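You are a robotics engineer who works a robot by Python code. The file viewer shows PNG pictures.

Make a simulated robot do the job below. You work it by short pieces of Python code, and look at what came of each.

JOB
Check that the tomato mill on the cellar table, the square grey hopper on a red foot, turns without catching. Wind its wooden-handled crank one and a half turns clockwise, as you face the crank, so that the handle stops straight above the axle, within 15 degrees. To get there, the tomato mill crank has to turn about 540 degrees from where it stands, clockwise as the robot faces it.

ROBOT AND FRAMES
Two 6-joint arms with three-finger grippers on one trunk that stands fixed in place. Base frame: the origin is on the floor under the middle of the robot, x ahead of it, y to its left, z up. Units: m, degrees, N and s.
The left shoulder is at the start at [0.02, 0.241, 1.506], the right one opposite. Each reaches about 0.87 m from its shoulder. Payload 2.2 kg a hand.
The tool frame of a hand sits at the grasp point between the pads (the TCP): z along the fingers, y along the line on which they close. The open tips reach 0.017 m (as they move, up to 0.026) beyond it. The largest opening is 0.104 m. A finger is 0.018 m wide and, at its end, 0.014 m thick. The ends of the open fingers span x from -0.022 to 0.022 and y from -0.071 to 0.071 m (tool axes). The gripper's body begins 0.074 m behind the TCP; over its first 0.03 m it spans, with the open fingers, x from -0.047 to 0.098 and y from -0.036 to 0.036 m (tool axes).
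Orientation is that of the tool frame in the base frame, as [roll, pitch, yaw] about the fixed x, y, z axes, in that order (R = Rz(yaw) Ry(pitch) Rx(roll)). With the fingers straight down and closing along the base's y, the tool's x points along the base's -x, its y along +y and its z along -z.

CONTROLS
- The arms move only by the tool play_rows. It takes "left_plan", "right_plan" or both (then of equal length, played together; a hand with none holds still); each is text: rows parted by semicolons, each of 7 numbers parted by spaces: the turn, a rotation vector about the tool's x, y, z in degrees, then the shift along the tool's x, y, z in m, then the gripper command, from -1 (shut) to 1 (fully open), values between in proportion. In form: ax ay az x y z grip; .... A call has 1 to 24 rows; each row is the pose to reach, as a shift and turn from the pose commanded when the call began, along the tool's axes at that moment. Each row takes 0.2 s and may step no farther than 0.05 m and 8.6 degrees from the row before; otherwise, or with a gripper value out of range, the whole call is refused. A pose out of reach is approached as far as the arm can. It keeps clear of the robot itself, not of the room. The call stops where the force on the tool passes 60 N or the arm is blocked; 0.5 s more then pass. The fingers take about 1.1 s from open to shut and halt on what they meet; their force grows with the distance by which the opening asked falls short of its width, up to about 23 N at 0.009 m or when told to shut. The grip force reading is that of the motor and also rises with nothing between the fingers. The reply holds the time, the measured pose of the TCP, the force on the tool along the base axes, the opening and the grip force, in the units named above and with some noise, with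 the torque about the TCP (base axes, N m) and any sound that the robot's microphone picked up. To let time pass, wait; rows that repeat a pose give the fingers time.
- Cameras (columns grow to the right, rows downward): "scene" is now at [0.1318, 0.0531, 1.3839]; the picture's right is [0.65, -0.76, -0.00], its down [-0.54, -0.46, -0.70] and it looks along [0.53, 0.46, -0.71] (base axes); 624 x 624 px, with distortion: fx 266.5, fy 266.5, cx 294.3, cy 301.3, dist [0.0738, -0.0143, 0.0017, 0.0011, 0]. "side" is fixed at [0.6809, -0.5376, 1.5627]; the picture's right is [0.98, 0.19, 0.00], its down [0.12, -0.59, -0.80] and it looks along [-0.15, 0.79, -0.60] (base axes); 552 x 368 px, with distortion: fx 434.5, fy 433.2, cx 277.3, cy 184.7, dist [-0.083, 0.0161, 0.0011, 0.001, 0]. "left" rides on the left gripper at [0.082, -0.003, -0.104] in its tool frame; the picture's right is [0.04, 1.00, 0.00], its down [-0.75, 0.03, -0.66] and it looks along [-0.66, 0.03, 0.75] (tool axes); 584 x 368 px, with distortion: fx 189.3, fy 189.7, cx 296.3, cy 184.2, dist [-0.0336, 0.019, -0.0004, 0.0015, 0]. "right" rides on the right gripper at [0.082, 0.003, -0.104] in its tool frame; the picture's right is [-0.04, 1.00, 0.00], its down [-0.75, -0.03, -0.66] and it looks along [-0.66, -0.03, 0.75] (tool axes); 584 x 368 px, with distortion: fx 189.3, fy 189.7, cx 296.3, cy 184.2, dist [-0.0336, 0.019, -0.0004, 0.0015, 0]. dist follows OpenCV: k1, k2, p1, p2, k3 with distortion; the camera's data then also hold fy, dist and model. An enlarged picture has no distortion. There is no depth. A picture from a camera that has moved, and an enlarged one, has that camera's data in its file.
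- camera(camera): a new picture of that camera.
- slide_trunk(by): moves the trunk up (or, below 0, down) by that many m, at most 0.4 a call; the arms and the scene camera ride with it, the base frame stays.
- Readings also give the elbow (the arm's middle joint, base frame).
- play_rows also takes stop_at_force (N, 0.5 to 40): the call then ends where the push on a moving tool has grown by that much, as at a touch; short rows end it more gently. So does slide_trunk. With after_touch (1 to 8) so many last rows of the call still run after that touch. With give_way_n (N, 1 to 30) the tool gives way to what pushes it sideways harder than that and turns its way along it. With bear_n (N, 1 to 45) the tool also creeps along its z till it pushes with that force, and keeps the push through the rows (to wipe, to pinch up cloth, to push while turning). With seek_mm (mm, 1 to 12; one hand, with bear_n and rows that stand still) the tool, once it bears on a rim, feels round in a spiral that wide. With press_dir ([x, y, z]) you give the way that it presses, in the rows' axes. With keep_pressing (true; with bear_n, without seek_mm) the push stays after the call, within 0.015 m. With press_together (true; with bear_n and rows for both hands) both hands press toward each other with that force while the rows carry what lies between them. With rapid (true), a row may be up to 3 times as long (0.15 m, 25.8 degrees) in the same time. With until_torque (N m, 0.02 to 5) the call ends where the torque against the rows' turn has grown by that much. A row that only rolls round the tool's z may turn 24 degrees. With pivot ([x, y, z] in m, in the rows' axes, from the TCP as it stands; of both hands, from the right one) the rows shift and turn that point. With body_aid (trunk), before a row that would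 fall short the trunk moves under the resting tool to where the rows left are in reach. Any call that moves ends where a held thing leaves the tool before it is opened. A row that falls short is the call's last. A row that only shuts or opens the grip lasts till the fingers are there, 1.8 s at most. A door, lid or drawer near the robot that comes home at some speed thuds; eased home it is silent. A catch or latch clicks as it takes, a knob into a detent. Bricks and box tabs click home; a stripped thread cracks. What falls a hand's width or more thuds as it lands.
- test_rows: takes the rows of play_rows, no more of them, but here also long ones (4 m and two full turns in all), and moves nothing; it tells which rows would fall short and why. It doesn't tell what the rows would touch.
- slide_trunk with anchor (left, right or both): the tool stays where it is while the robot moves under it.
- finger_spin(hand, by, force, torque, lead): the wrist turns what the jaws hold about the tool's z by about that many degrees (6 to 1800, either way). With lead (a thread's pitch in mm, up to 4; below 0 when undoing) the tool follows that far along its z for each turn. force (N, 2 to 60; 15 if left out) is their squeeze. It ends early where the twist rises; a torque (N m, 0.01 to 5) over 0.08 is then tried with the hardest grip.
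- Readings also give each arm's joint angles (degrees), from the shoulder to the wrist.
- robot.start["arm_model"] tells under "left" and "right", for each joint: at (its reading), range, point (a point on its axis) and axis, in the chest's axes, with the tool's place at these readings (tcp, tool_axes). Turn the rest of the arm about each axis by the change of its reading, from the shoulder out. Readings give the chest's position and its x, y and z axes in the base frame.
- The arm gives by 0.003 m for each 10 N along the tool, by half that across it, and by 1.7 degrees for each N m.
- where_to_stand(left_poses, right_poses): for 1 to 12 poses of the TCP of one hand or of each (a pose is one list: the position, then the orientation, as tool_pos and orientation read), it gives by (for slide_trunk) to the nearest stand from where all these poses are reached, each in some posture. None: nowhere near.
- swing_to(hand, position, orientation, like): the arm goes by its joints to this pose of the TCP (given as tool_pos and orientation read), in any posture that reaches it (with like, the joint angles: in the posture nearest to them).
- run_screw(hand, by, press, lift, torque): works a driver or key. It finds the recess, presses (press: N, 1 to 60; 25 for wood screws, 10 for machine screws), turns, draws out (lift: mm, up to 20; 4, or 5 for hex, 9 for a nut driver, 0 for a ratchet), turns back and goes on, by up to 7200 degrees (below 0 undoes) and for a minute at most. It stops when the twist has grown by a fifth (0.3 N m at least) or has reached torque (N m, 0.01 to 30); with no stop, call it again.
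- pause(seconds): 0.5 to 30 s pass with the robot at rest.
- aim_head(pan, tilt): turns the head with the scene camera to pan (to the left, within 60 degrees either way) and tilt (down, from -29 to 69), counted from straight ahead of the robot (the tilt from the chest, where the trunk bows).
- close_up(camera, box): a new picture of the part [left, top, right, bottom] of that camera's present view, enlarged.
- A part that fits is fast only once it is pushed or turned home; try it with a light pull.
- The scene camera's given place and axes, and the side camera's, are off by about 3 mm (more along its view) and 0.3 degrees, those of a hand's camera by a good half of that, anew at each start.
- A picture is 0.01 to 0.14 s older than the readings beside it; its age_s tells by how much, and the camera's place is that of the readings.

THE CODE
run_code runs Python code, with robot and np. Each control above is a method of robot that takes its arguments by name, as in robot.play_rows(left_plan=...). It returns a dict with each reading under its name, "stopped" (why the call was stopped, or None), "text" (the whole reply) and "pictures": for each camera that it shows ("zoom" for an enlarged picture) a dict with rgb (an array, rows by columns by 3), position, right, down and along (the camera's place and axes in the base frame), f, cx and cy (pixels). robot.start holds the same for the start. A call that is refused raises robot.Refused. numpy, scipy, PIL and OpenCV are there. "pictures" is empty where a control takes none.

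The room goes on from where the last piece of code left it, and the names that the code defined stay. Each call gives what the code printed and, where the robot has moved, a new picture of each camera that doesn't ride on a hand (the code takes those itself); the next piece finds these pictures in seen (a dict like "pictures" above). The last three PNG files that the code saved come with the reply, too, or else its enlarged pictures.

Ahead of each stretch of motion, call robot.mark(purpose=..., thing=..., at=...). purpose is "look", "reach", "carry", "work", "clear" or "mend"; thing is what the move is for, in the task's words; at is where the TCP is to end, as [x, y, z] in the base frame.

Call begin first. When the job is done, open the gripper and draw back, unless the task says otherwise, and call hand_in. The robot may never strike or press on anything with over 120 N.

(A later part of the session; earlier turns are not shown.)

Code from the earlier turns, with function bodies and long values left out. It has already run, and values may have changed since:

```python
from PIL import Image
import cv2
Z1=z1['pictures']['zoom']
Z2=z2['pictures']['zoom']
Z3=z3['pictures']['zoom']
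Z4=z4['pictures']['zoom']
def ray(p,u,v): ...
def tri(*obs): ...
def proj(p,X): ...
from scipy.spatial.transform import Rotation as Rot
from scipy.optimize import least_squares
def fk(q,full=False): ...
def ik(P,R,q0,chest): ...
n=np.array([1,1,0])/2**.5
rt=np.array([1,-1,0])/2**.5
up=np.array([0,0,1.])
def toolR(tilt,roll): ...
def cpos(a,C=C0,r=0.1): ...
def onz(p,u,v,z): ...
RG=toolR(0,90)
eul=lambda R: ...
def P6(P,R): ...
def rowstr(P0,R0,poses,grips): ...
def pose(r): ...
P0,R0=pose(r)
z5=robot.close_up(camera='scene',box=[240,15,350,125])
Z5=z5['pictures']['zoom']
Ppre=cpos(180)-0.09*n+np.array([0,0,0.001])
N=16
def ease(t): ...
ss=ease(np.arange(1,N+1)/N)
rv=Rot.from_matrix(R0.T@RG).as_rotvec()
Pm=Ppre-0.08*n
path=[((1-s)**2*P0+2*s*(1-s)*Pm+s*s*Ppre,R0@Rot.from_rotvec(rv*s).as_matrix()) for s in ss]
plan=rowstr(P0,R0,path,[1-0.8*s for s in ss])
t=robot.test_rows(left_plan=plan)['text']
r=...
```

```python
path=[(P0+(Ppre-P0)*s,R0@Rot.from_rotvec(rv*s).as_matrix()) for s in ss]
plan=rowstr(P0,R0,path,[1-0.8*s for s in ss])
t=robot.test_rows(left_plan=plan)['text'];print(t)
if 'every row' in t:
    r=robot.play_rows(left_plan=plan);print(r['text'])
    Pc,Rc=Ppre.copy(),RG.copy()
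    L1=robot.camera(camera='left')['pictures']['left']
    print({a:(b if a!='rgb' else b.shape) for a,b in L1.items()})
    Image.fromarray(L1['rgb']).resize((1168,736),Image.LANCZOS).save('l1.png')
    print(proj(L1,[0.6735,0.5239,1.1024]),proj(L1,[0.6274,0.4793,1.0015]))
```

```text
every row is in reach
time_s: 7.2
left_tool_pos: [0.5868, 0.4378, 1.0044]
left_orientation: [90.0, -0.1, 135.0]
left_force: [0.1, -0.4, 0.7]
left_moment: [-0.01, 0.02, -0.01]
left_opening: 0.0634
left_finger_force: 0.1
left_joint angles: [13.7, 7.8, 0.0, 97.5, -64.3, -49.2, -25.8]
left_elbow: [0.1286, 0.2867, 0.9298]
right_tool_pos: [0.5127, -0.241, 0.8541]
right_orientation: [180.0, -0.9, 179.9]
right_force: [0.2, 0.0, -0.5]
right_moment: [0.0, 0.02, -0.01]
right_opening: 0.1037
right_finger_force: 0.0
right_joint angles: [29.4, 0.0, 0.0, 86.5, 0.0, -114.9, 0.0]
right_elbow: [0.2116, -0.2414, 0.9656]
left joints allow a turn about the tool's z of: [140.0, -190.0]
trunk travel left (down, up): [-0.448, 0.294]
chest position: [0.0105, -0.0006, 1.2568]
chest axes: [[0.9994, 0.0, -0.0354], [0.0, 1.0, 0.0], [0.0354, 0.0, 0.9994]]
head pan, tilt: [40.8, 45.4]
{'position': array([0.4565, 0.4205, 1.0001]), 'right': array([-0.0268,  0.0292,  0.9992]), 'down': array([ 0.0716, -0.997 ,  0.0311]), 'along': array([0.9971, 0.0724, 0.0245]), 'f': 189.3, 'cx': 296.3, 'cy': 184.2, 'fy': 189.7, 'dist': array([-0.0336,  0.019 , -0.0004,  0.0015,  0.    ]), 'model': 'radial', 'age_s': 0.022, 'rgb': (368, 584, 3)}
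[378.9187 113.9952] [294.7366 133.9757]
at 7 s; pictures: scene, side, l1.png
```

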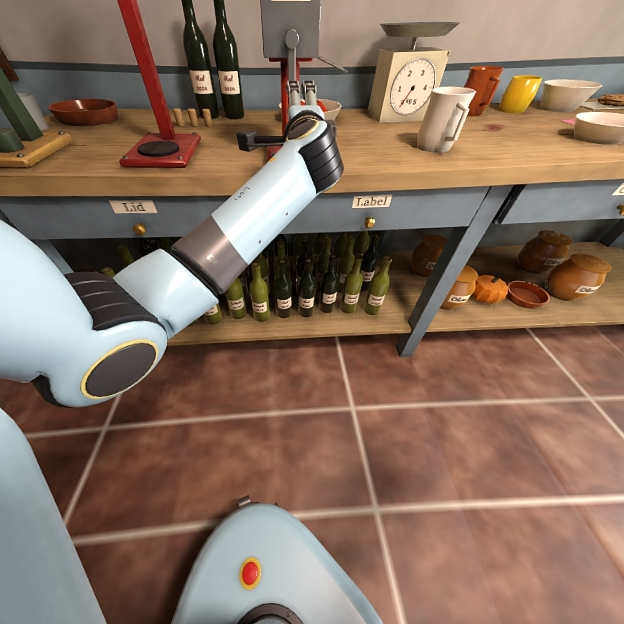

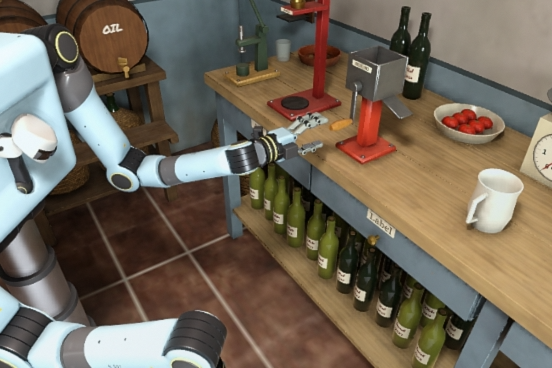

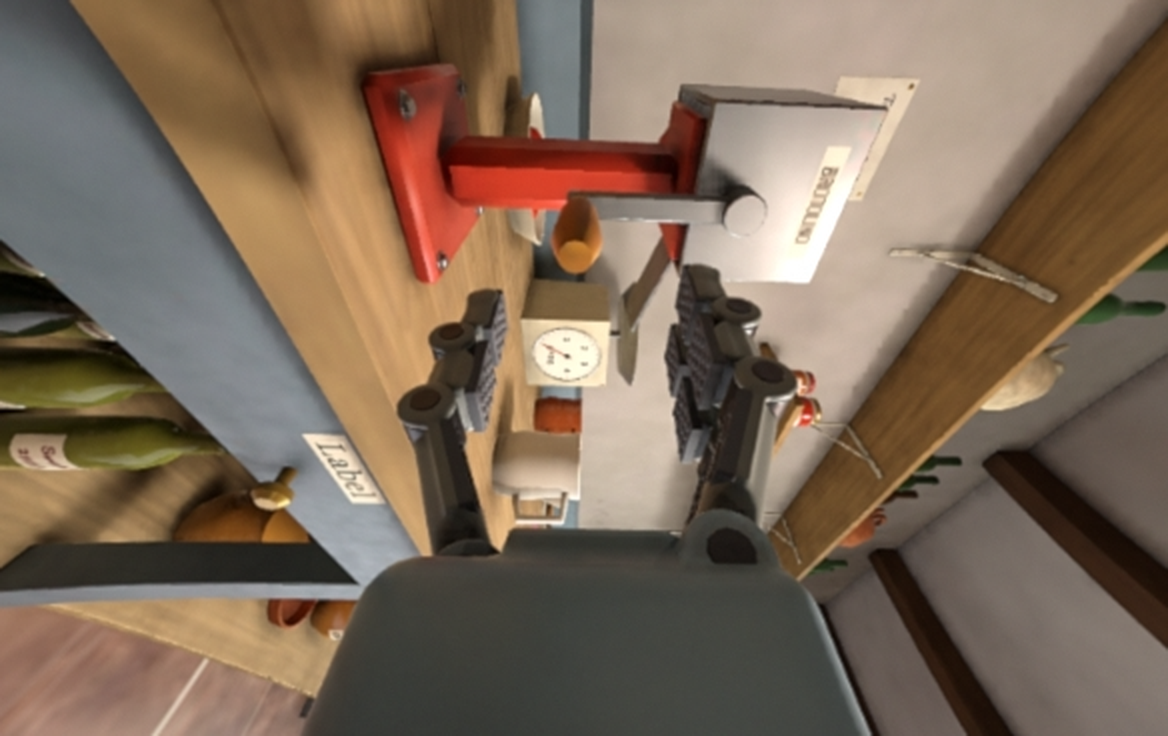

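```python
z6=robot.close_up(camera='left',box=[265,60,405,160]); Z6=z6['pictures']['zoom']
z7=robot.close_up(camera='left',box=[170,20,460,200]); Z7=z7['pictures']['zoom']
z8=robot.close_up(camera='side',box=[270,80,380,165]); Z8=z8['pictures']['zoom']
for nm,p in (('z6',Z6),('z7',Z7),('z8',Z8)):
    print({a:(b if a!='rgb' else b.shape) for a,b in p.items()})
    Image.fromarray(p['rgb']).resize((p['rgb'].shape[1]*2,p['rgb'].shape[0]*2),Image.LANCZOS).save(nm+'.png')
print(z8['text'])
```

```text
{'position': array([0.4565, 0.4205, 1.0001]), 'right': array([-0.0268,  0.0292,  0.9992]), 'down': array([ 0.0716, -0.997 ,  0.0311]), 'along': array([0.9971, 0.0724, 0.0245]), 'f': 695.7, 'cx': 148.5, 'cy': 461.0, 'age_s': 0.022, 'rgb': (372, 584, 3)}
{'position': array([0.4565, 0.4205, 1.0001]), 'right': array([-0.0268,  0.0292,  0.9992]), 'down': array([ 0.0716, -0.997 ,  0.0311]), 'along': array([0.9971, 0.0724, 0.0245]), 'f': 376.2, 'cx': 255.2, 'cy': 335.1, 'age_s': 0.022, 'rgb': (372, 584, 3)}
{'position': array([ 0.6809, -0.5376,  1.5627]), 'right': array([0.9814, 0.1918, 0.    ]), 'down': array([ 0.115 , -0.5884, -0.8004]), 'along': array([-0.1535,  0.7855, -0.5995]), 'f': 1874.0, 'cx': 68.3, 'cy': 457.5, 'age_s': 0.049, 'rgb': (372, 552, 3)}
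4.31 times; it has an f, cx and cy of its own
at 7 s; pictures: z6.png, z7.png, z8.png
```

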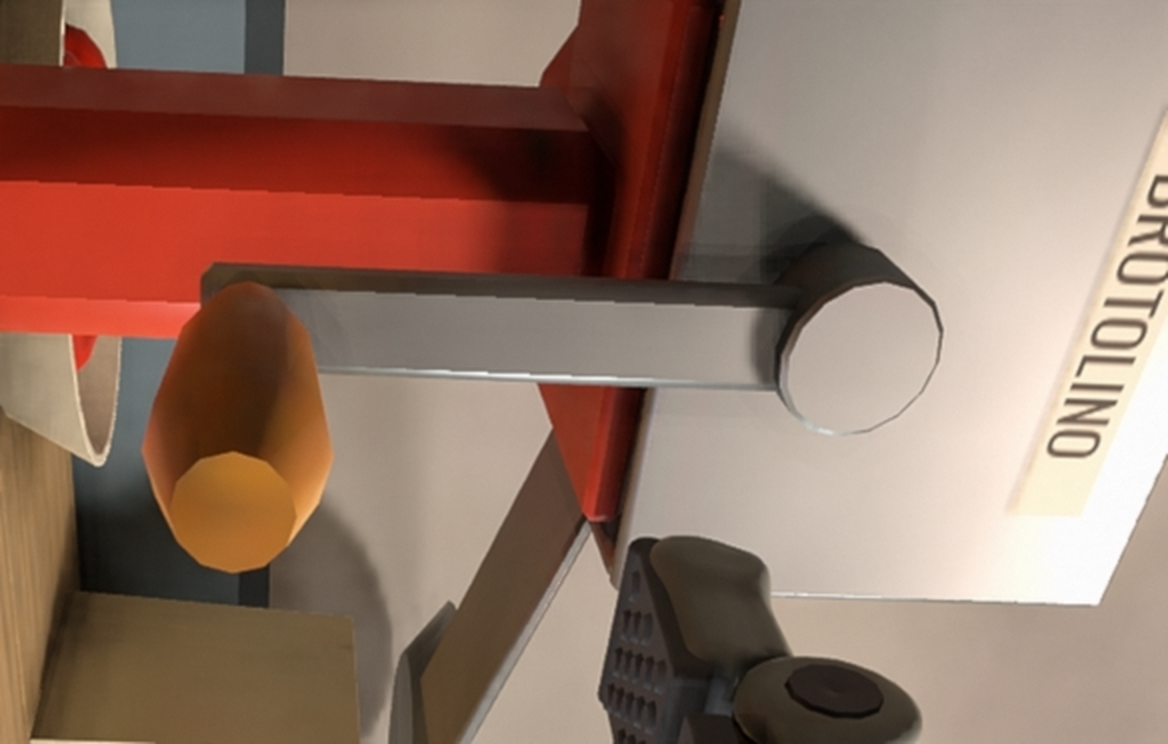

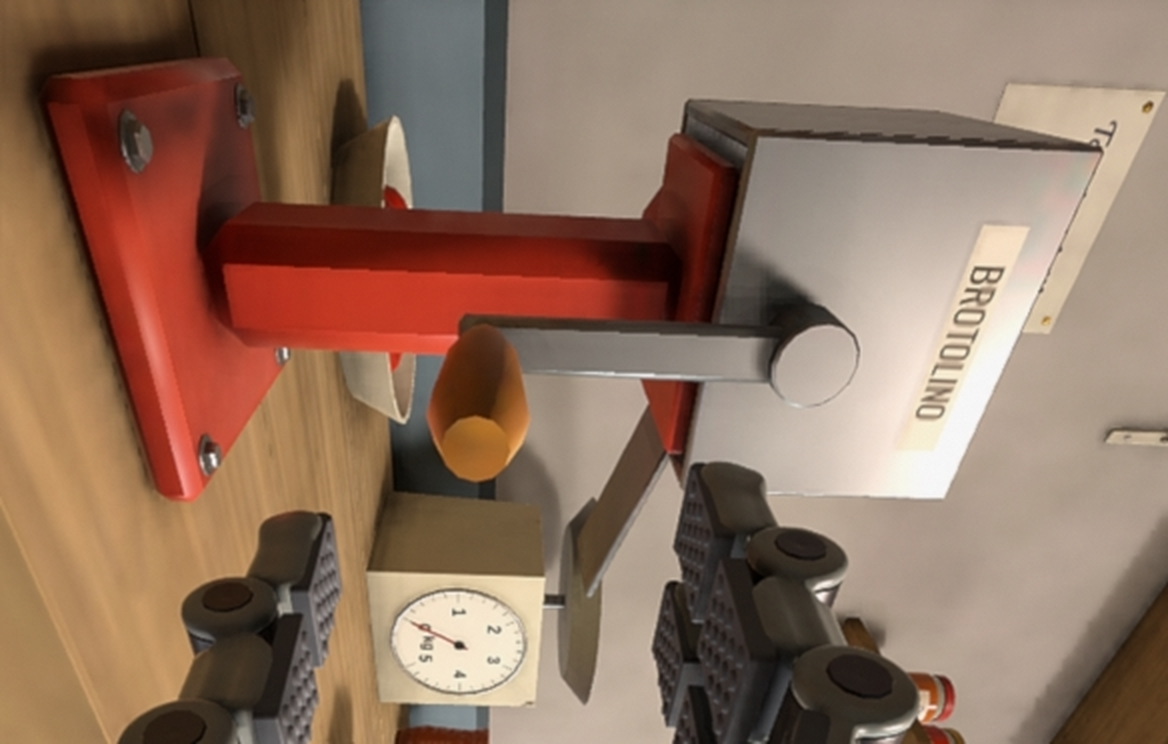

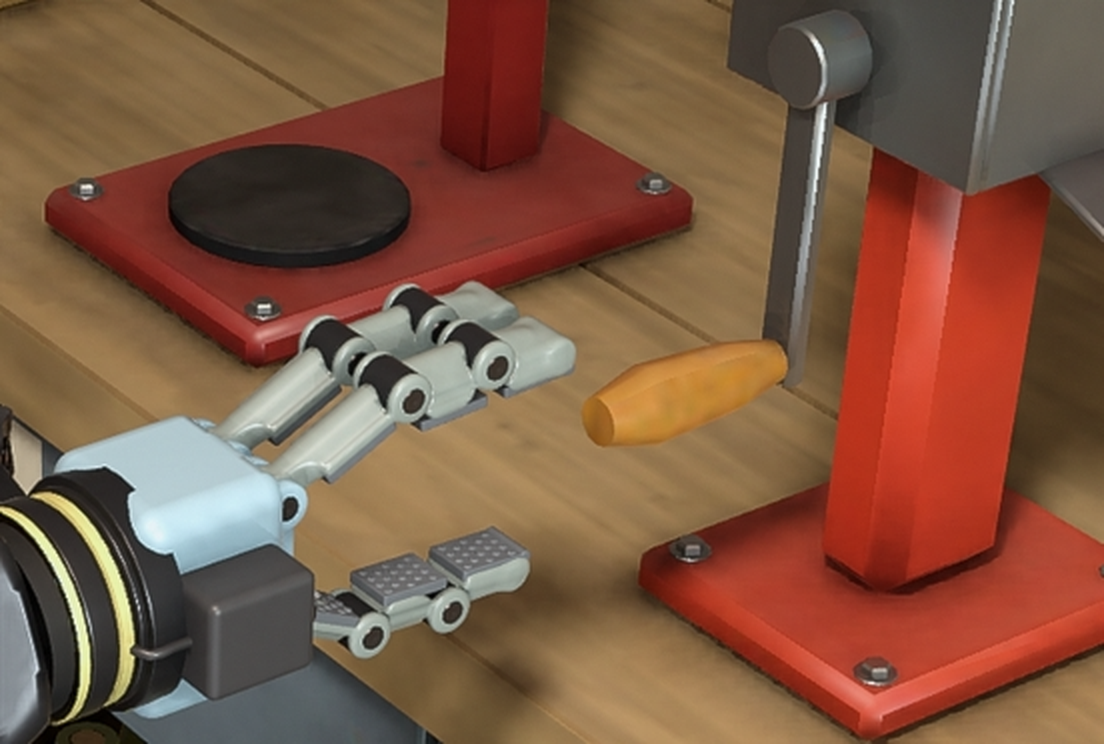

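```python
Ptcp,Rtcp=pose(r)
# mill model in (right, along axle, up) from the hub's face centre
def model(m):
    hx,hy,hz,yaw,rad,L,ang,bw,bf,bd,bt,bb,ow,of,ob,oz=m
    nn=np.array([np.cos(yaw),np.sin(yaw),0]);rr=np.array([np.sin(yaw),-np.cos(yaw),0]);H=np.array([hx,hy,hz])
    W=lambda a,b,c:H+a*rr+b*nn+c*up
    return dict(hub=H,tip=W(rad*np.sin(ang),-L,rad*np.cos(ang)),tFL=W(-bw,bf,bt),tFR=W(bw,bf,bt),tBR=W(bw,bd,bt),tBL=W(-bw,bd,bt),bFL=W(-bw,bf,bb),bFR=W(bw,bf,bb),oFL=W(-ow,of,oz),oFR=W(ow,of,oz),oBR=W(ow,ob,oz),oBL=W(-ow,ob,oz))
obs=[]
def add(cam,p,sc,sig,**k):
    for a,b in k.items(): obs.append((cam,p,a,(np.array(b)+0.5)/sc-0.5,sig))
add(0,Z1,1,1.5,tFL=(191,93),tFR=(403,91),tBR=(380,32),tBL=(191,34),oFL=(228,551),oFR=(368,547),oBR=(352,460),oBL=(224,463))
add(1,Z2,1,1.5,tFL=(217,40),tFR=(301,75),tBR=(384,51),tBL=(299,18),oFL=(192,294),oFR=(253,334),oBR=(332,302))
add(0,Z3,2,1,hub=(587,234),tip=(611,1035)); add(0,Z3,2,3,bFR=(910,335),bFL=(243,351))
add(1,Z4,2,1,hub=(510,165),tip=(272,596)); add(1,Z4,2,3,bFR=(722,320),bFL=(430,168))
add(1,Z8,2,1,hub=(796,66),tip=(598,421),oFL=(690,546),oFR=(875,669))
add(0,Z5,2,1,hub=(589,291),tip=(613,1088)); add(0,Z5,2,3,bFR=(884,487),bFL=(278,487))
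add(2,Z6,2,1,hub=(861,357),tip=(234,512))
add(2,Z7,2,1.5,tFL=(1100,152),tFR=(944,498),bFL=(748,137),oFL=(139,141),oFR=(212,455),oBL=(246,106))
def corr(p,c):
    B=np.c_[p['right'],p['down'],p['along']]
    B2=B@Rot.from_rotvec(c[3:]).as_matrix()
    d=dict(p);d['position']=p['position']+B@c[:3];d['right'],d['down'],d['along']=B2.T
    return d
sg=np.array([[.003,.003,.005]+[np.radians(.3)]*3]*2+[[.0017,.0017,.003]+[np.radians(.17)]*3])
def res(x):
    M=model(x[:16]);c=x[16:].reshape(3,6)
    return np.r_[np.concatenate([(proj(corr(p,c[k]),M[a])-uv)/s for k,p,a,uv,s in obs]),(c/sg).ravel()]
x0=np.r_[0.6735,0.524,1.102,np.pi/4,0.1,0.064,np.pi,0.054,0.025,0.13,0.07,-0.026,0.046,0.025,0.13,-0.197,np.zeros(18)]
sol=least_squares(res,x0,x_scale=0.01)
cov=np.linalg.inv(sol.jac.T@sol.jac);sd=np.sqrt(np.diag(cov))
print(sol.x[:16],'\n',sd[:16],'\nyaw',np.degrees(sol.x[3]),'ang',np.degrees(sol.x[6]),'\n',sol.x[16:].reshape(3,6)/sg,sol.cost)
M=model(sol.x[:16]);print(M['hub'],M['tip'],'tip in tool',Rtcp.T@(M['tip']-Ptcp))
cc=sol.x[16:].reshape(3,6)
for k,p,a,uv,s in obs: print(k,a,(proj(corr(p,cc[k]),M[a])-uv).round(1),end=' | ')
# finger check
print()
for nm,a,b in [('thumb tip +x corner',(495,527),(331,515)),('thumb tip -x corner',(530,553),(343,585))]:
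    X,e=tri((corr(Z8,cc[1]),a[0]/2,a[1]/2),(corr(Z7,cc[2]),b[0]/2,b[1]/2));print(nm,Rtcp.T@(X-Ptcp),e)
```

```text
[ 0.6752  0.5309  1.0959  0.7837  0.1002  0.0666  3.1416  0.054   0.0246
  0.1306  0.0718 -0.0272  0.046   0.0216  0.134  -0.1971] 
 [0.0024 0.0017 0.0017 0.0039 0.0004 0.0006 0.0037 0.0003 0.0007 0.0014
 0.0004 0.0004 0.0003 0.0011 0.0019 0.0008] 
yaw 44.9024680014465 ang 179.99894585650523 
 [[-0.4043  0.5959  0.6473 -1.4699  0.1396 -1.1779]
 [ 0.0355  0.0277  0.3407  0.2667  0.5102 -0.4915]
 [ 0.4638  0.2324  0.3655 -0.2021  0.0984  0.5312]] 11.359759651860152
[0.6752 0.5309 1.0959] [0.628  0.4838 0.9958] tip in tool [ 0.0034 -0.0086  0.0617]
0 tFL [0.6 0.4] | 0 tFR [-0.  -1.1] | 0 tBR [ 1.  -0.8] | 0 tBL [-0.6 -0.1] | 0 oFL [0.2 0.9] | 0 oFR [0.5 0.2] | 0 oBR [ 0.9 -0.1] | 0 oBL [0.1 0.8] | 1 tFL [-1.2 -1. ] | 1 tFR [-1.9  0.6] | 1 tBR [-0.1  0.4] | 1 tBL [-0.2 -0.2] | 1 oFL [ 0.2 -0.2] | 1 oFR [-0.6 -0.5] | 1 oBR [ 0.3 -1. ] | 0 hub [-0.9  0.2] | 0 tip [ 0.2 -0.3] | 0 bFR [-3.3  0.4] | 0 bFL [1.2 0.2] | 1 hub [0.7 0.3] | 1 tip [-0.3 -0.3] | 1 bFR [0.5 1.4] | 1 bFL [0.9 0.8] | 1 hub [ 0.2 -0.1] | 1 tip [-0.2  0.3] | 1 oFL [0.  0.1] | 1 oFR [ 0.4 -0. ] | 0 hub [ 0.2 -0. ] | 0 tip [0.3 0.1] | 0 bFR [-3.3  0.3] | 0 bFL [2.  0.6] | 2 hub [0.2 0.9] | 2 tip [-0.2 -0.2] | 2 tFL [-0.6 -0.7] | 2 tFR [-1.4 -0.4] | 2 bFL [ 1.5 -1.5] | 2 oFL [0.1 0.2] | 2 oFR [ 0.1 -0.2] | 2 oBL [0.5 0.3] | 
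thumb tip +x corner [ 0.0053 -0.0353  0.0254] [6.585249822179683e-05, 6.585249822184179e-05]
thumb tip -x corner [-0.0116 -0.0354  0.0258] [0.0005847280879771908, 0.0005847280879773347]
at 7 s; pictures: none, as the robot has not moved
```

```python
Z9=robot.close_up(camera='left',box=[215,120,385,225])['pictures']['zoom']
Z10=robot.close_up(camera='side',box=[280,105,345,160])['pictures']['zoom']
def draw(p,c,pts,name,sc=2):
    im=cv2.resize(p['rgb'],None,fx=sc,fy=sc,interpolation=cv2.INTER_CUBIC).copy()
    for X in pts:
        u=(proj(corr(p,c),X)+.5)*sc-.5
        cv2.circle(im,(int(round(u[0])),int(round(u[1]))),3,(0,255,0),1)
    Image.fromarray(im).save(name)
o=0.0317
fp=[Ptcp+Rtcp@np.array(v) for v in [(0.009,-o,0.025),(-0.009,-o,0.025),(0.022,o,0.025),(0.004,o,0.025),(-0.004,o,0.025),(-0.022,o,0.025)]]
draw(Z9,cc[2],fp,'z9.png');draw(Z10,cc[1],fp,'z10.png')
```

```text
at 7 s; pictures: z9.png, z10.png
```

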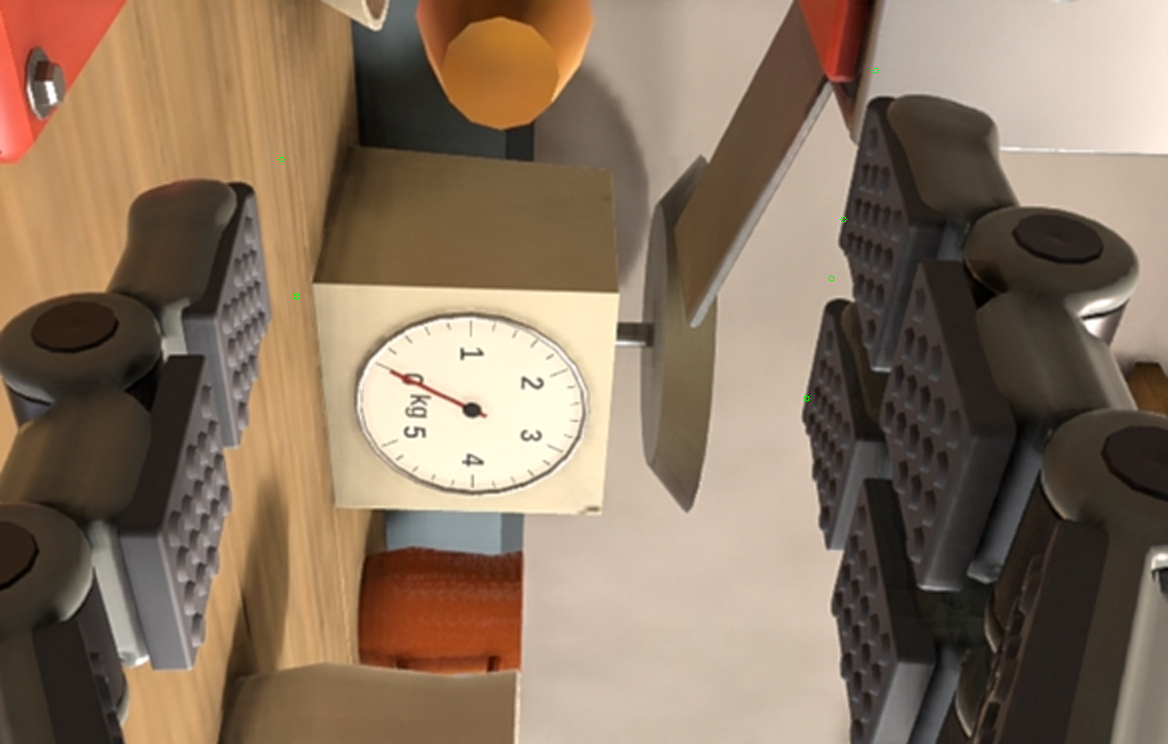

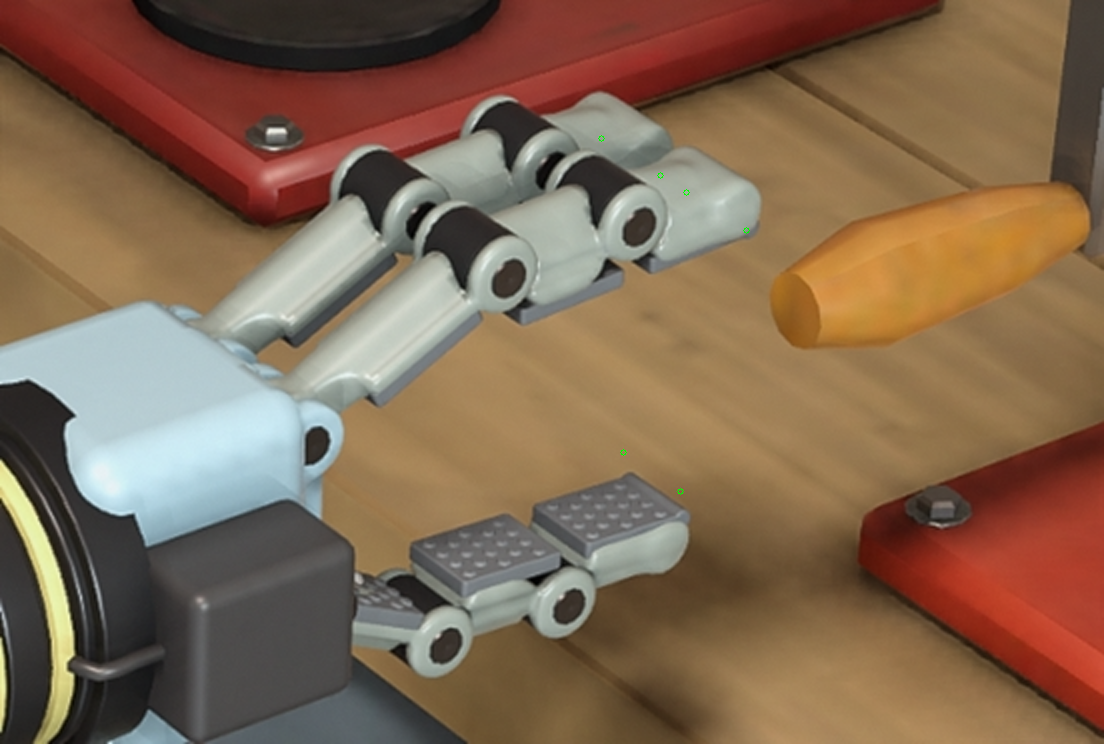

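```python
def fmodel(f):
    o,zt,w,xo,ob,zb=f[:6]
    W=lambda *v:Ptcp+f[6:9]+Rtcp@np.array(v)
    return dict(tp=W(w,-o,zt),tm=W(-w,-o,zt),bp=W(w,-ob,zb),bm=W(-w,-ob,zb),Atp=W(xo+w,o,zt),Atm=W(xo-w,o,zt),Abm=W(xo-w,ob,zb),Btp=W(-xo+w,o,zt),Btm=W(-xo-w,o,zt),Bbm=W(-xo-w,ob,zb))
add(2,Z9,2,2,tp=(252,186),tm=(271,316),bp=(211,318),bm=(240,443),Atp=(870,100),Atm=(839,243),Abm=(873,369),Btp=(828,302),Btm=(803,418),Bbm=(828,547))
add(1,Z10,2,1.5,tp=(630,473),tm=(688,512),bp=(532,506),bm=(586,543),Btm=(757,233),Bbm=(650,272))
def res2(x):
    M=model(x[:16]);M.update(fmodel(x[34:]));c=x[16:34].reshape(3,6)
    return np.r_[np.concatenate([(proj(corr(p,c[k]),M[a])-uv)/s for k,p,a,uv,s in obs]),(c/sg).ravel(),x[40:43]/0.0005]
s2=least_squares(res2,np.r_[sol.x,0.032,0.025,0.009,0.013,0.032,0.0,0,0,0],x_scale=0.01)
sd=np.sqrt(np.diag(np.linalg.inv(s2.jac.T@s2.jac)))
print(s2.x[:16],'\n',sd[:16],'\nyaw',np.degrees(s2.x[3]),'ang',np.degrees(s2.x[6]),'\n',s2.x[16:34].reshape(3,6)/sg,s2.x[34:],s2.cost)
M=model(s2.x[:16]);print(M['hub'],M['tip'],'tip in tool',Rtcp.T@(M['tip']-Ptcp))
cc=s2.x[16:34].reshape(3,6);M.update(fmodel(s2.x[34:]))
for k,p,a,uv,s in obs[-16:]: print(k,a,(proj(corr(p,cc[k]),M[a])-uv).round(1),end=' | ')
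print('\ncmd',Pc,'meas',Ptcp, 'rot err',np.degrees(Rot.from_matrix(Rc.T@Rtcp).as_rotvec()))
```

```text
[ 0.6723  0.5322  1.0974  0.7857  0.1002  0.0665  3.1418  0.054   0.0246
  0.1306  0.0719 -0.0272  0.046   0.0218  0.1343 -0.1972] 
 [0.0015 0.0015 0.0006 0.0038 0.0003 0.0006 0.0036 0.0003 0.0007 0.0014
 0.0004 0.0004 0.0003 0.001  0.0018 0.0007] 
yaw 45.01494260458926 ang 180.00992815042827 
 [[-0.8708  0.6209  0.2948 -1.3875 -0.1382 -1.4455]
 [-0.2042 -0.0548  0.4113  0.5234  0.2938 -0.9245]
 [ 1.4001 -0.5864 -0.5132  0.0155  0.1196  0.6973]] [ 0.0335  0.0239  0.0087  0.013   0.0328 -0.0007  0.0001 -0.0001 -0.0001] 17.699356957855834
[0.6723 0.5322 1.0974] [0.6254 0.4852 0.9972] tip in tool [ 0.0062 -0.0072  0.0608]
2 tp [0.5 0.3] | 2 tm [-0.7 -0.8] | 2 bp [ 2.  -2.8] | 2 bm [-1.5  2. ] | 2 Atp [-0.1  0.6] | 2 Atm [ 0.7 -1. ] | 2 Abm [0.1 0.3] | 2 Btp [-0.4  0.4] | 2 Btm [ 0.4 -1.7] | 2 Bbm [0.1 1.7] | 1 tp [0.8 0.1] | 1 tm [-0.7 -0.3] | 1 bp [ 0.3 -0.2] | 1 bm [0.6 0.8] | 1 Btm [-1.3  0.3] | 1 Bbm [0.3 0.1] | 
cmd [0.5859 0.4382 1.003 ] meas [0.5868 0.4378 1.0044] rot err [-0.  -0.   0.1]
at 7 s; pictures: none, as the robot has not moved
```

```python
off=np.array([0.0007,-0.0003,0.001])
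Pc=Pc+off   # best estimate of the true commanded pose
RAD=0.1002
C=M['hub']-(0.0665-0.026)*n
G=cpos(180,C,RAD);print(C,G)
robot.mark(purpose='reach',thing='wooden handle of the tomato mill crank',at=[float(x) for x in G])
N=7;ss=ease(np.arange(1,N+1)/N)
d=G-Pc;dn=(d@n)*n;dl=d-dn
path=[(Pc+dn*s+dl*min(1,s*2),RG) for s in ss]+[(G,RG)]
grips=[0.2-0.3*s for s in ss]+[-1]
r=robot.play_rows(left_plan=rowstr(Pc,Rc,path,grips));print(r['text'])
Pc=G.copy()
Za=robot.close_up(camera='left',box=[190,70,480,260])['pictures']['zoom']
Zb=robot.close_up(camera='side',box=[300,70,400,160])['pictures']['zoom']
def save(p,nm,sc=2): Image.fromarray(p['rgb']).resize((p['rgb'].shape[1]*sc,p['rgb'].shape[0]*sc),Image.LANCZOS).save(nm)
save(Za,'a.png');save(Zb,'b.png')
```

```text
[0.6437 0.5036 1.0974] [0.6437 0.5036 0.9972]
time_s: 9.7
left_tool_pos: [0.6421, 0.5016, 0.9978]
left_orientation: [90.0, 0.0, 134.7]
left_force: [1.2, 0.8, 1.5]
left_moment: [0.04, -0.07, 0.0]
left_opening: 0.0225
left_finger_force: 22.8
left_joint angles: [23.0, 15.4, 0.0, 80.9, -62.5, -43.6, -17.6]
left_elbow: [0.1725, 0.331, 0.959]
right_tool_pos: [0.5128, -0.2409, 0.8541]
right_orientation: [180.0, -0.9, 179.9]
right_force: [-0.6, 0.8, -0.1]
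right_moment: [0.01, -0.01, 0.0]
right_opening: 0.1037
right_finger_force: 0.0
right_joint angles: [29.4, 0.0, 0.0, 86.5, 0.0, -114.9, 0.0]
right_elbow: [0.2116, -0.2414, 0.9656]
left joints allow a turn about the tool's z of: [150.0, -190.0]
trunk travel left (down, up): [-0.448, 0.294]
chest position: [0.0105, -0.0005, 1.2567]
chest axes: [[0.9994, 0.0, -0.0354], [0.0, 1.0, -0.0002], [0.0354, 0.0002, 0.9994]]
head pan, tilt: [40.8, 45.4]
at 10 s; pictures: scene, side, a.png, b.png
```

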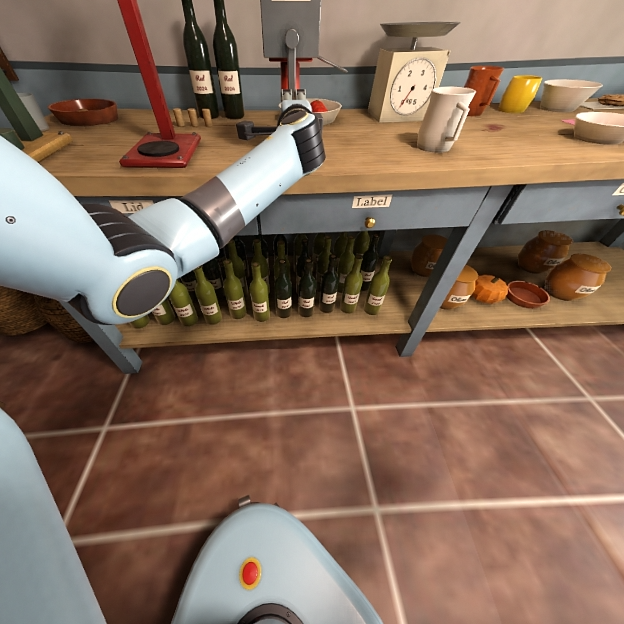

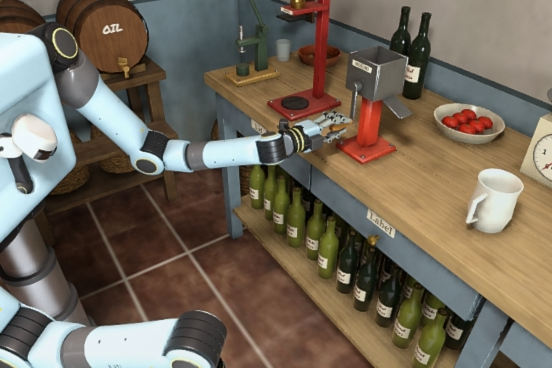

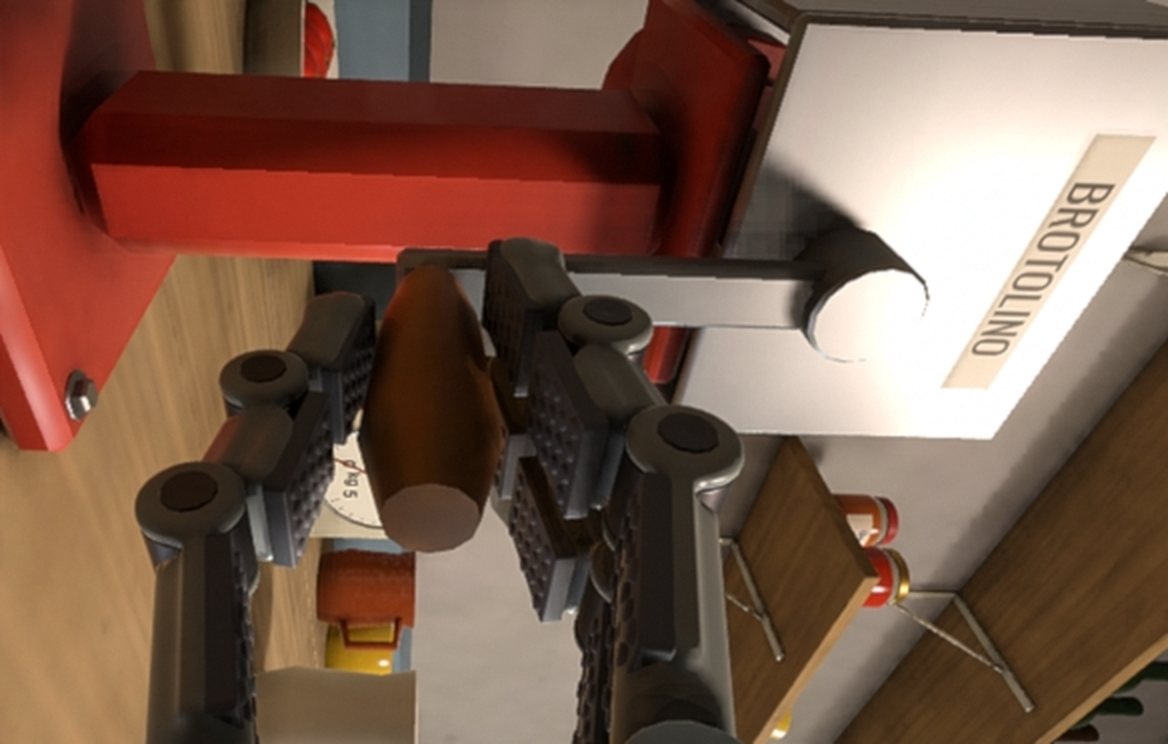

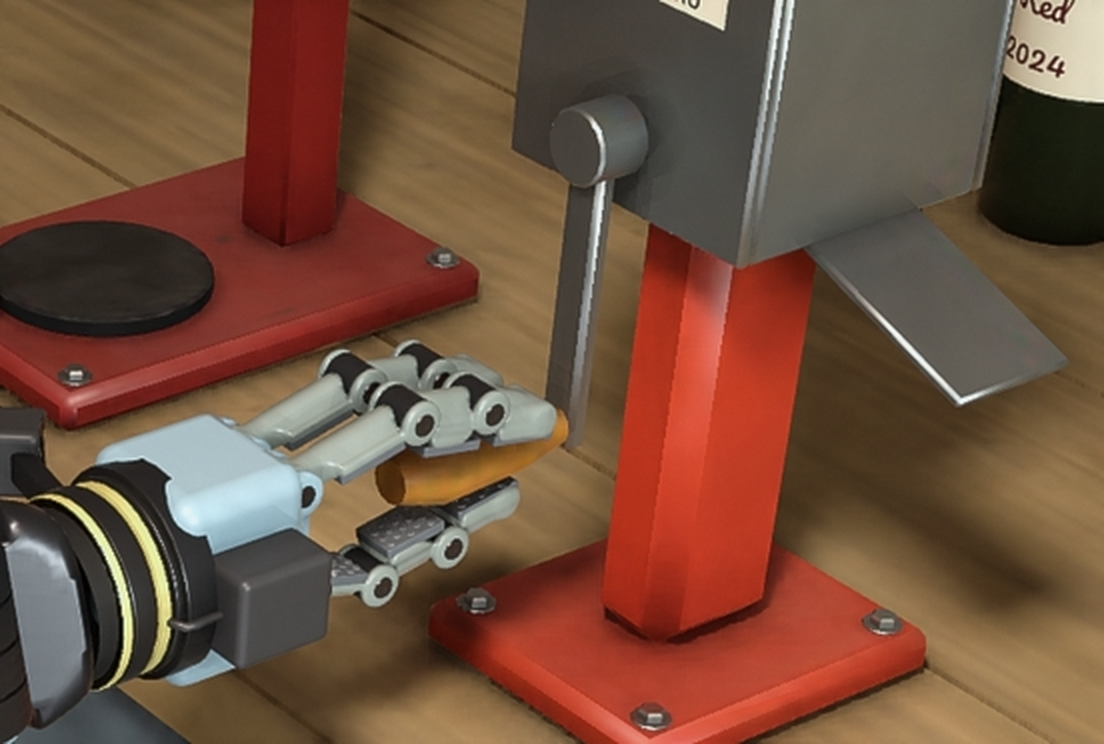

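```python
robot.mark(purpose='work',thing='tomato mill crank',at=[float(x) for x in cpos(720,C,RAD)])
A=180
def report(r,a):
    P,R=pose(r);F=np.array(r['left_force']);T=np.array(r['left_moment'])
    er=np.cos(np.radians(a))*up+np.sin(np.radians(a))*rt;et=-np.sin(np.radians(a))*up+np.cos(np.radians(a))*rt
    e=P-cpos(a,C,RAD)
    print('a',a,'t',r['time_s'],'stopped',r['stopped'],'| F rad,tan,ax',np.array([F@er,F@et,F@n]).round(1),'| T ax',round(T@n,2),'| err mm',(1000*np.array([e@er,e@et,e@n])).round(1),'| open',r['left_opening'],r['left_finger_force'])
angs=np.linspace(180,270,13)[1:]
r=robot.play_rows(left_plan=rowstr(Pc,Rc,[(cpos(a,C,RAD),RG) for a in angs],[-1]*len(angs)),stop_at_force=20)
print(r['text']);report(r,270)
if not r['stopped']: A=270;Pc=cpos(A,C,RAD)
Za=robot.close_up(camera='left',box=[190,70,480,260])['pictures']['zoom']
Zb=robot.close_up(camera='side',box=[280,40,420,160])['pictures']['zoom']
save(Za,'a.png');save(Zb,'b.png')
```

```text
time_s: 16.4
left_tool_pos: [0.5728, 0.5731, 1.0968]
left_orientation: [90.2, -0.4, 134.7]
left_force: [3.4, -0.4, -4.0]
left_moment: [0.06, 0.24, -0.06]
left_opening: 0.0221
left_finger_force: 22.7
left_joint angles: [14.9, 37.0, 0.0, 102.7, -33.8, -56.3, -28.4]
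left_elbow: [0.121, 0.4468, 0.9968]
right_tool_pos: [0.514, -0.2409, 0.8537]
right_orientation: [180.0, -1.0, 179.9]
right_force: [-0.2, 0.0, 0.0]
right_moment: [0.0, 0.02, 0.02]
right_opening: 0.1037
right_finger_force: 0.1
right_joint angles: [29.4, 0.0, 0.0, 86.5, 0.0, -114.9, 0.0]
right_elbow: [0.2116, -0.2414, 0.9656]
left joints allow a turn about the tool's z of: [140.0, -200.0]
trunk travel left (down, up): [-0.448, 0.294]
chest position: [0.0108, 0.0004, 1.2569]
chest axes: [[0.9993, -0.0001, -0.0361], [0.0001, 1.0, -0.0004], [0.0361, 0.0004, 0.9993]]
head pan, tilt: [40.8, 45.4]
a 270 t 16.4 stopped None | F rad,tan,ax [-2.7 -4.   2.1] | T ax 0.21 | err mm [-0.9 -0.6 -1. ] | open 0.0221 22.7
at 16 s; pictures: scene, side, a.png, b.png
```

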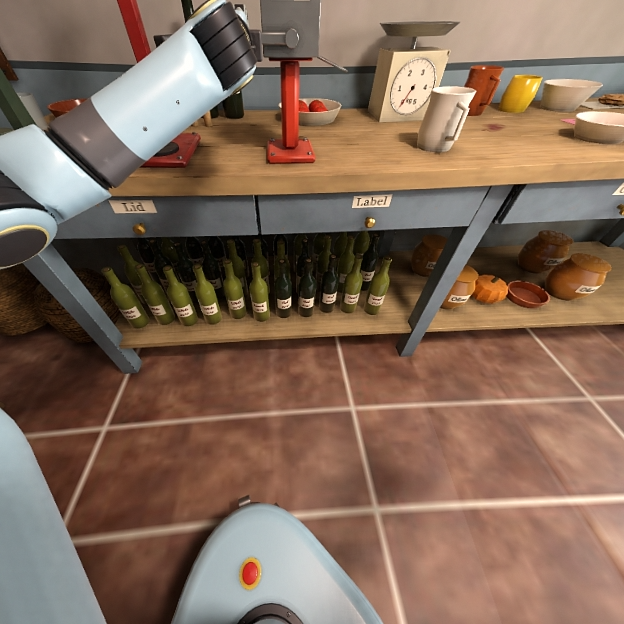

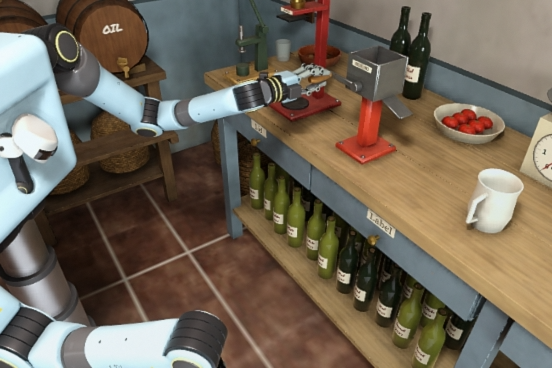

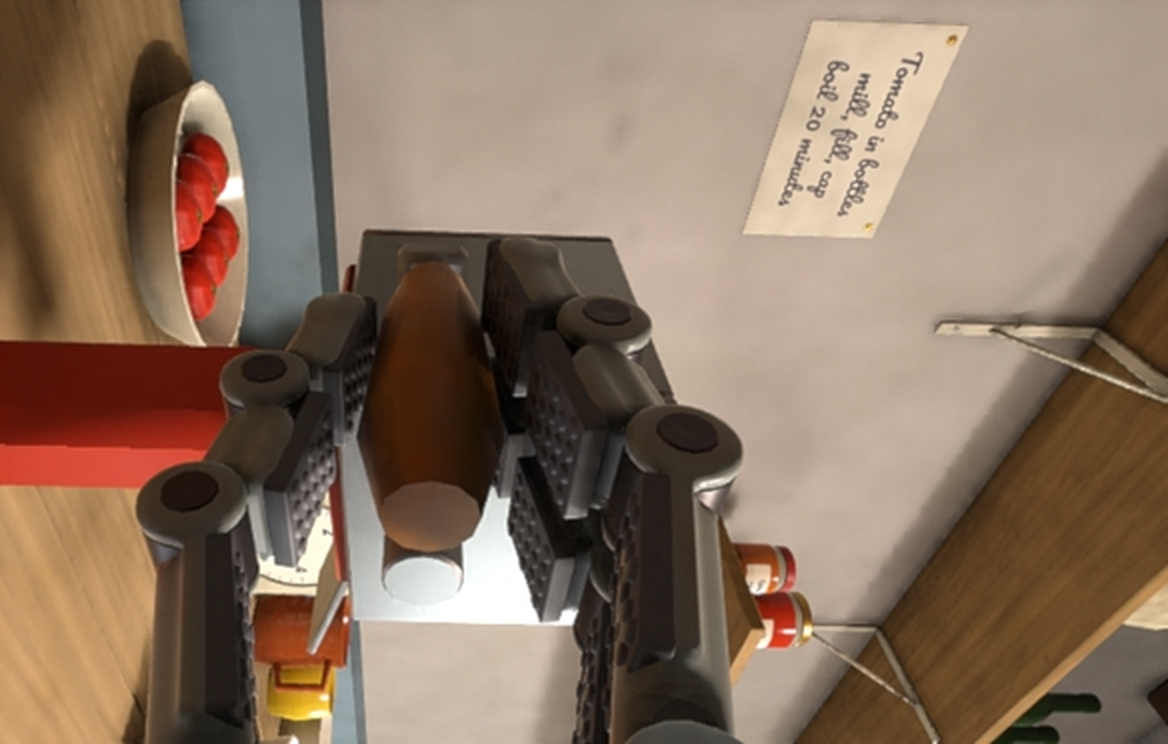

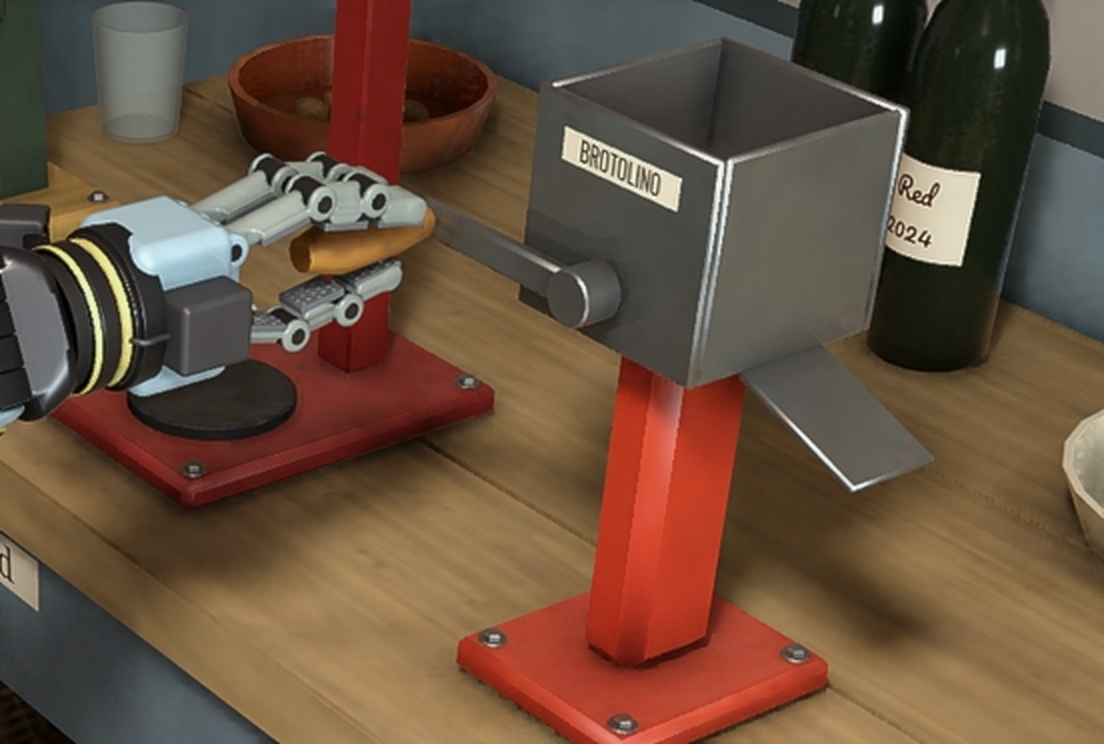

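```python
def wind(to,N=24):
    global A,Pc,r
    angs=np.linspace(A,to,N+1)[1:]
    r=robot.play_rows(left_plan=rowstr(Pc,Rc,[(cpos(a,C,RAD),RG) for a in angs],[-1]*N))
    report(r,to)
    for l in r['text'].split('\n'):
        if not l.startswith(('left_','right_','time','chest','trunk','head','left joints')): print(l)
    if not r['stopped']: A=to;Pc=cpos(A,C,RAD)
    return not r['stopped'] and np.linalg.norm(r['left_force'])<15 and 0.020<r['left_opening']<0.025
ok=wind(495)
Za=robot.close_up(camera='left',box=[190,70,480,260])['pictures']['zoom']
Zb=robot.close_up(camera='side',box=[280,40,420,160])['pictures']['zoom']
save(Za,'a.png');save(Zb,'b.png');print(ok)
```

```text
a 495 t 21.6 stopped None | F rad,tan,ax [ 3.1 -3.3  1. ] | T ax 0.21 | err mm [ 1.4 -1.  -0.6] | open 0.0221 23.1
True
at 22 s; pictures: scene, side, a.png, b.png
```

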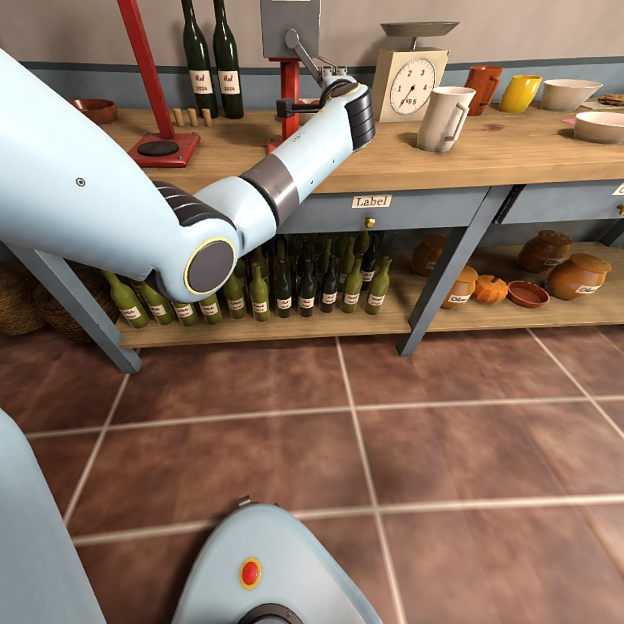

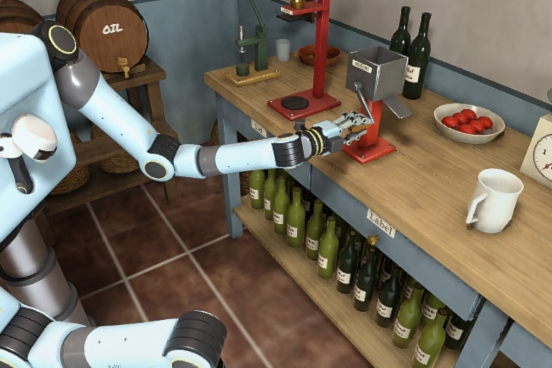

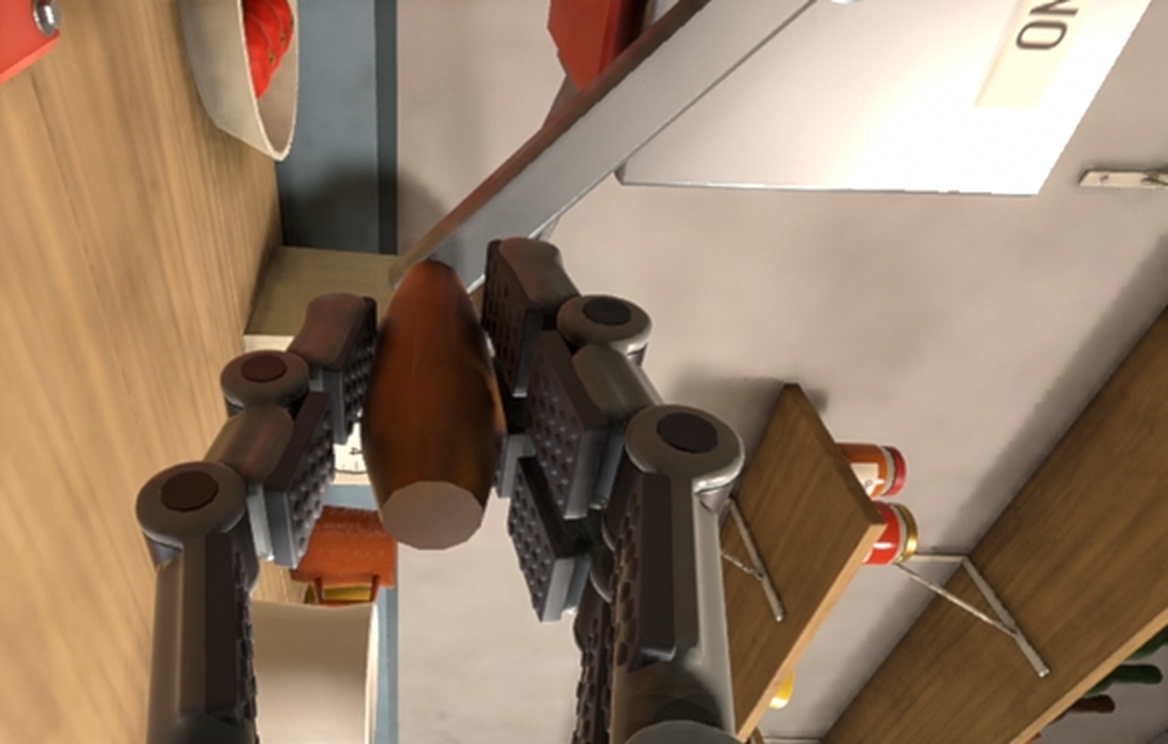

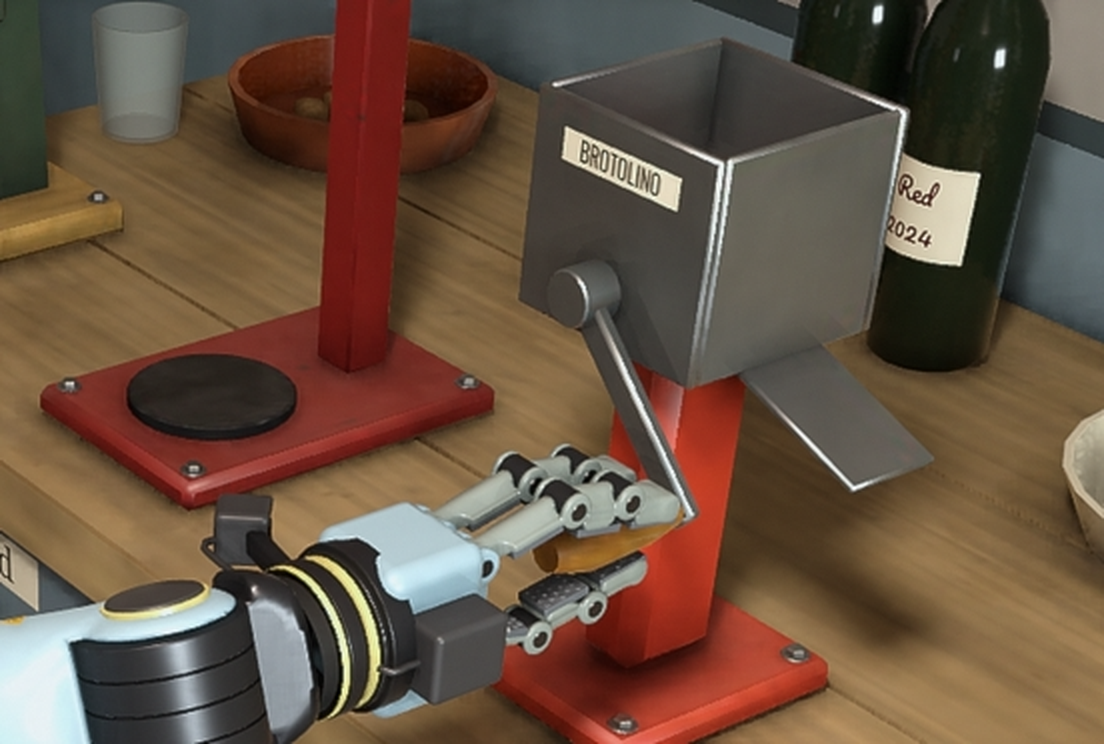

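```python
ok=wind(720)
Za=robot.camera(camera='left')['pictures']['left']
Zb=robot.close_up(camera='side',box=[280,10,420,130])['pictures']['zoom']
save(Za,'a.png');save(Zb,'b.png');print(ok)
```

```text
a 720 t 26.9 stopped None | F rad,tan,ax [-7.  -2.5  0.8] | T ax 0.18 | err mm [-1.7 -1.1 -1.5] | open 0.0214 22.5
True
at 27 s; pictures: scene, side, a.png, b.png
```

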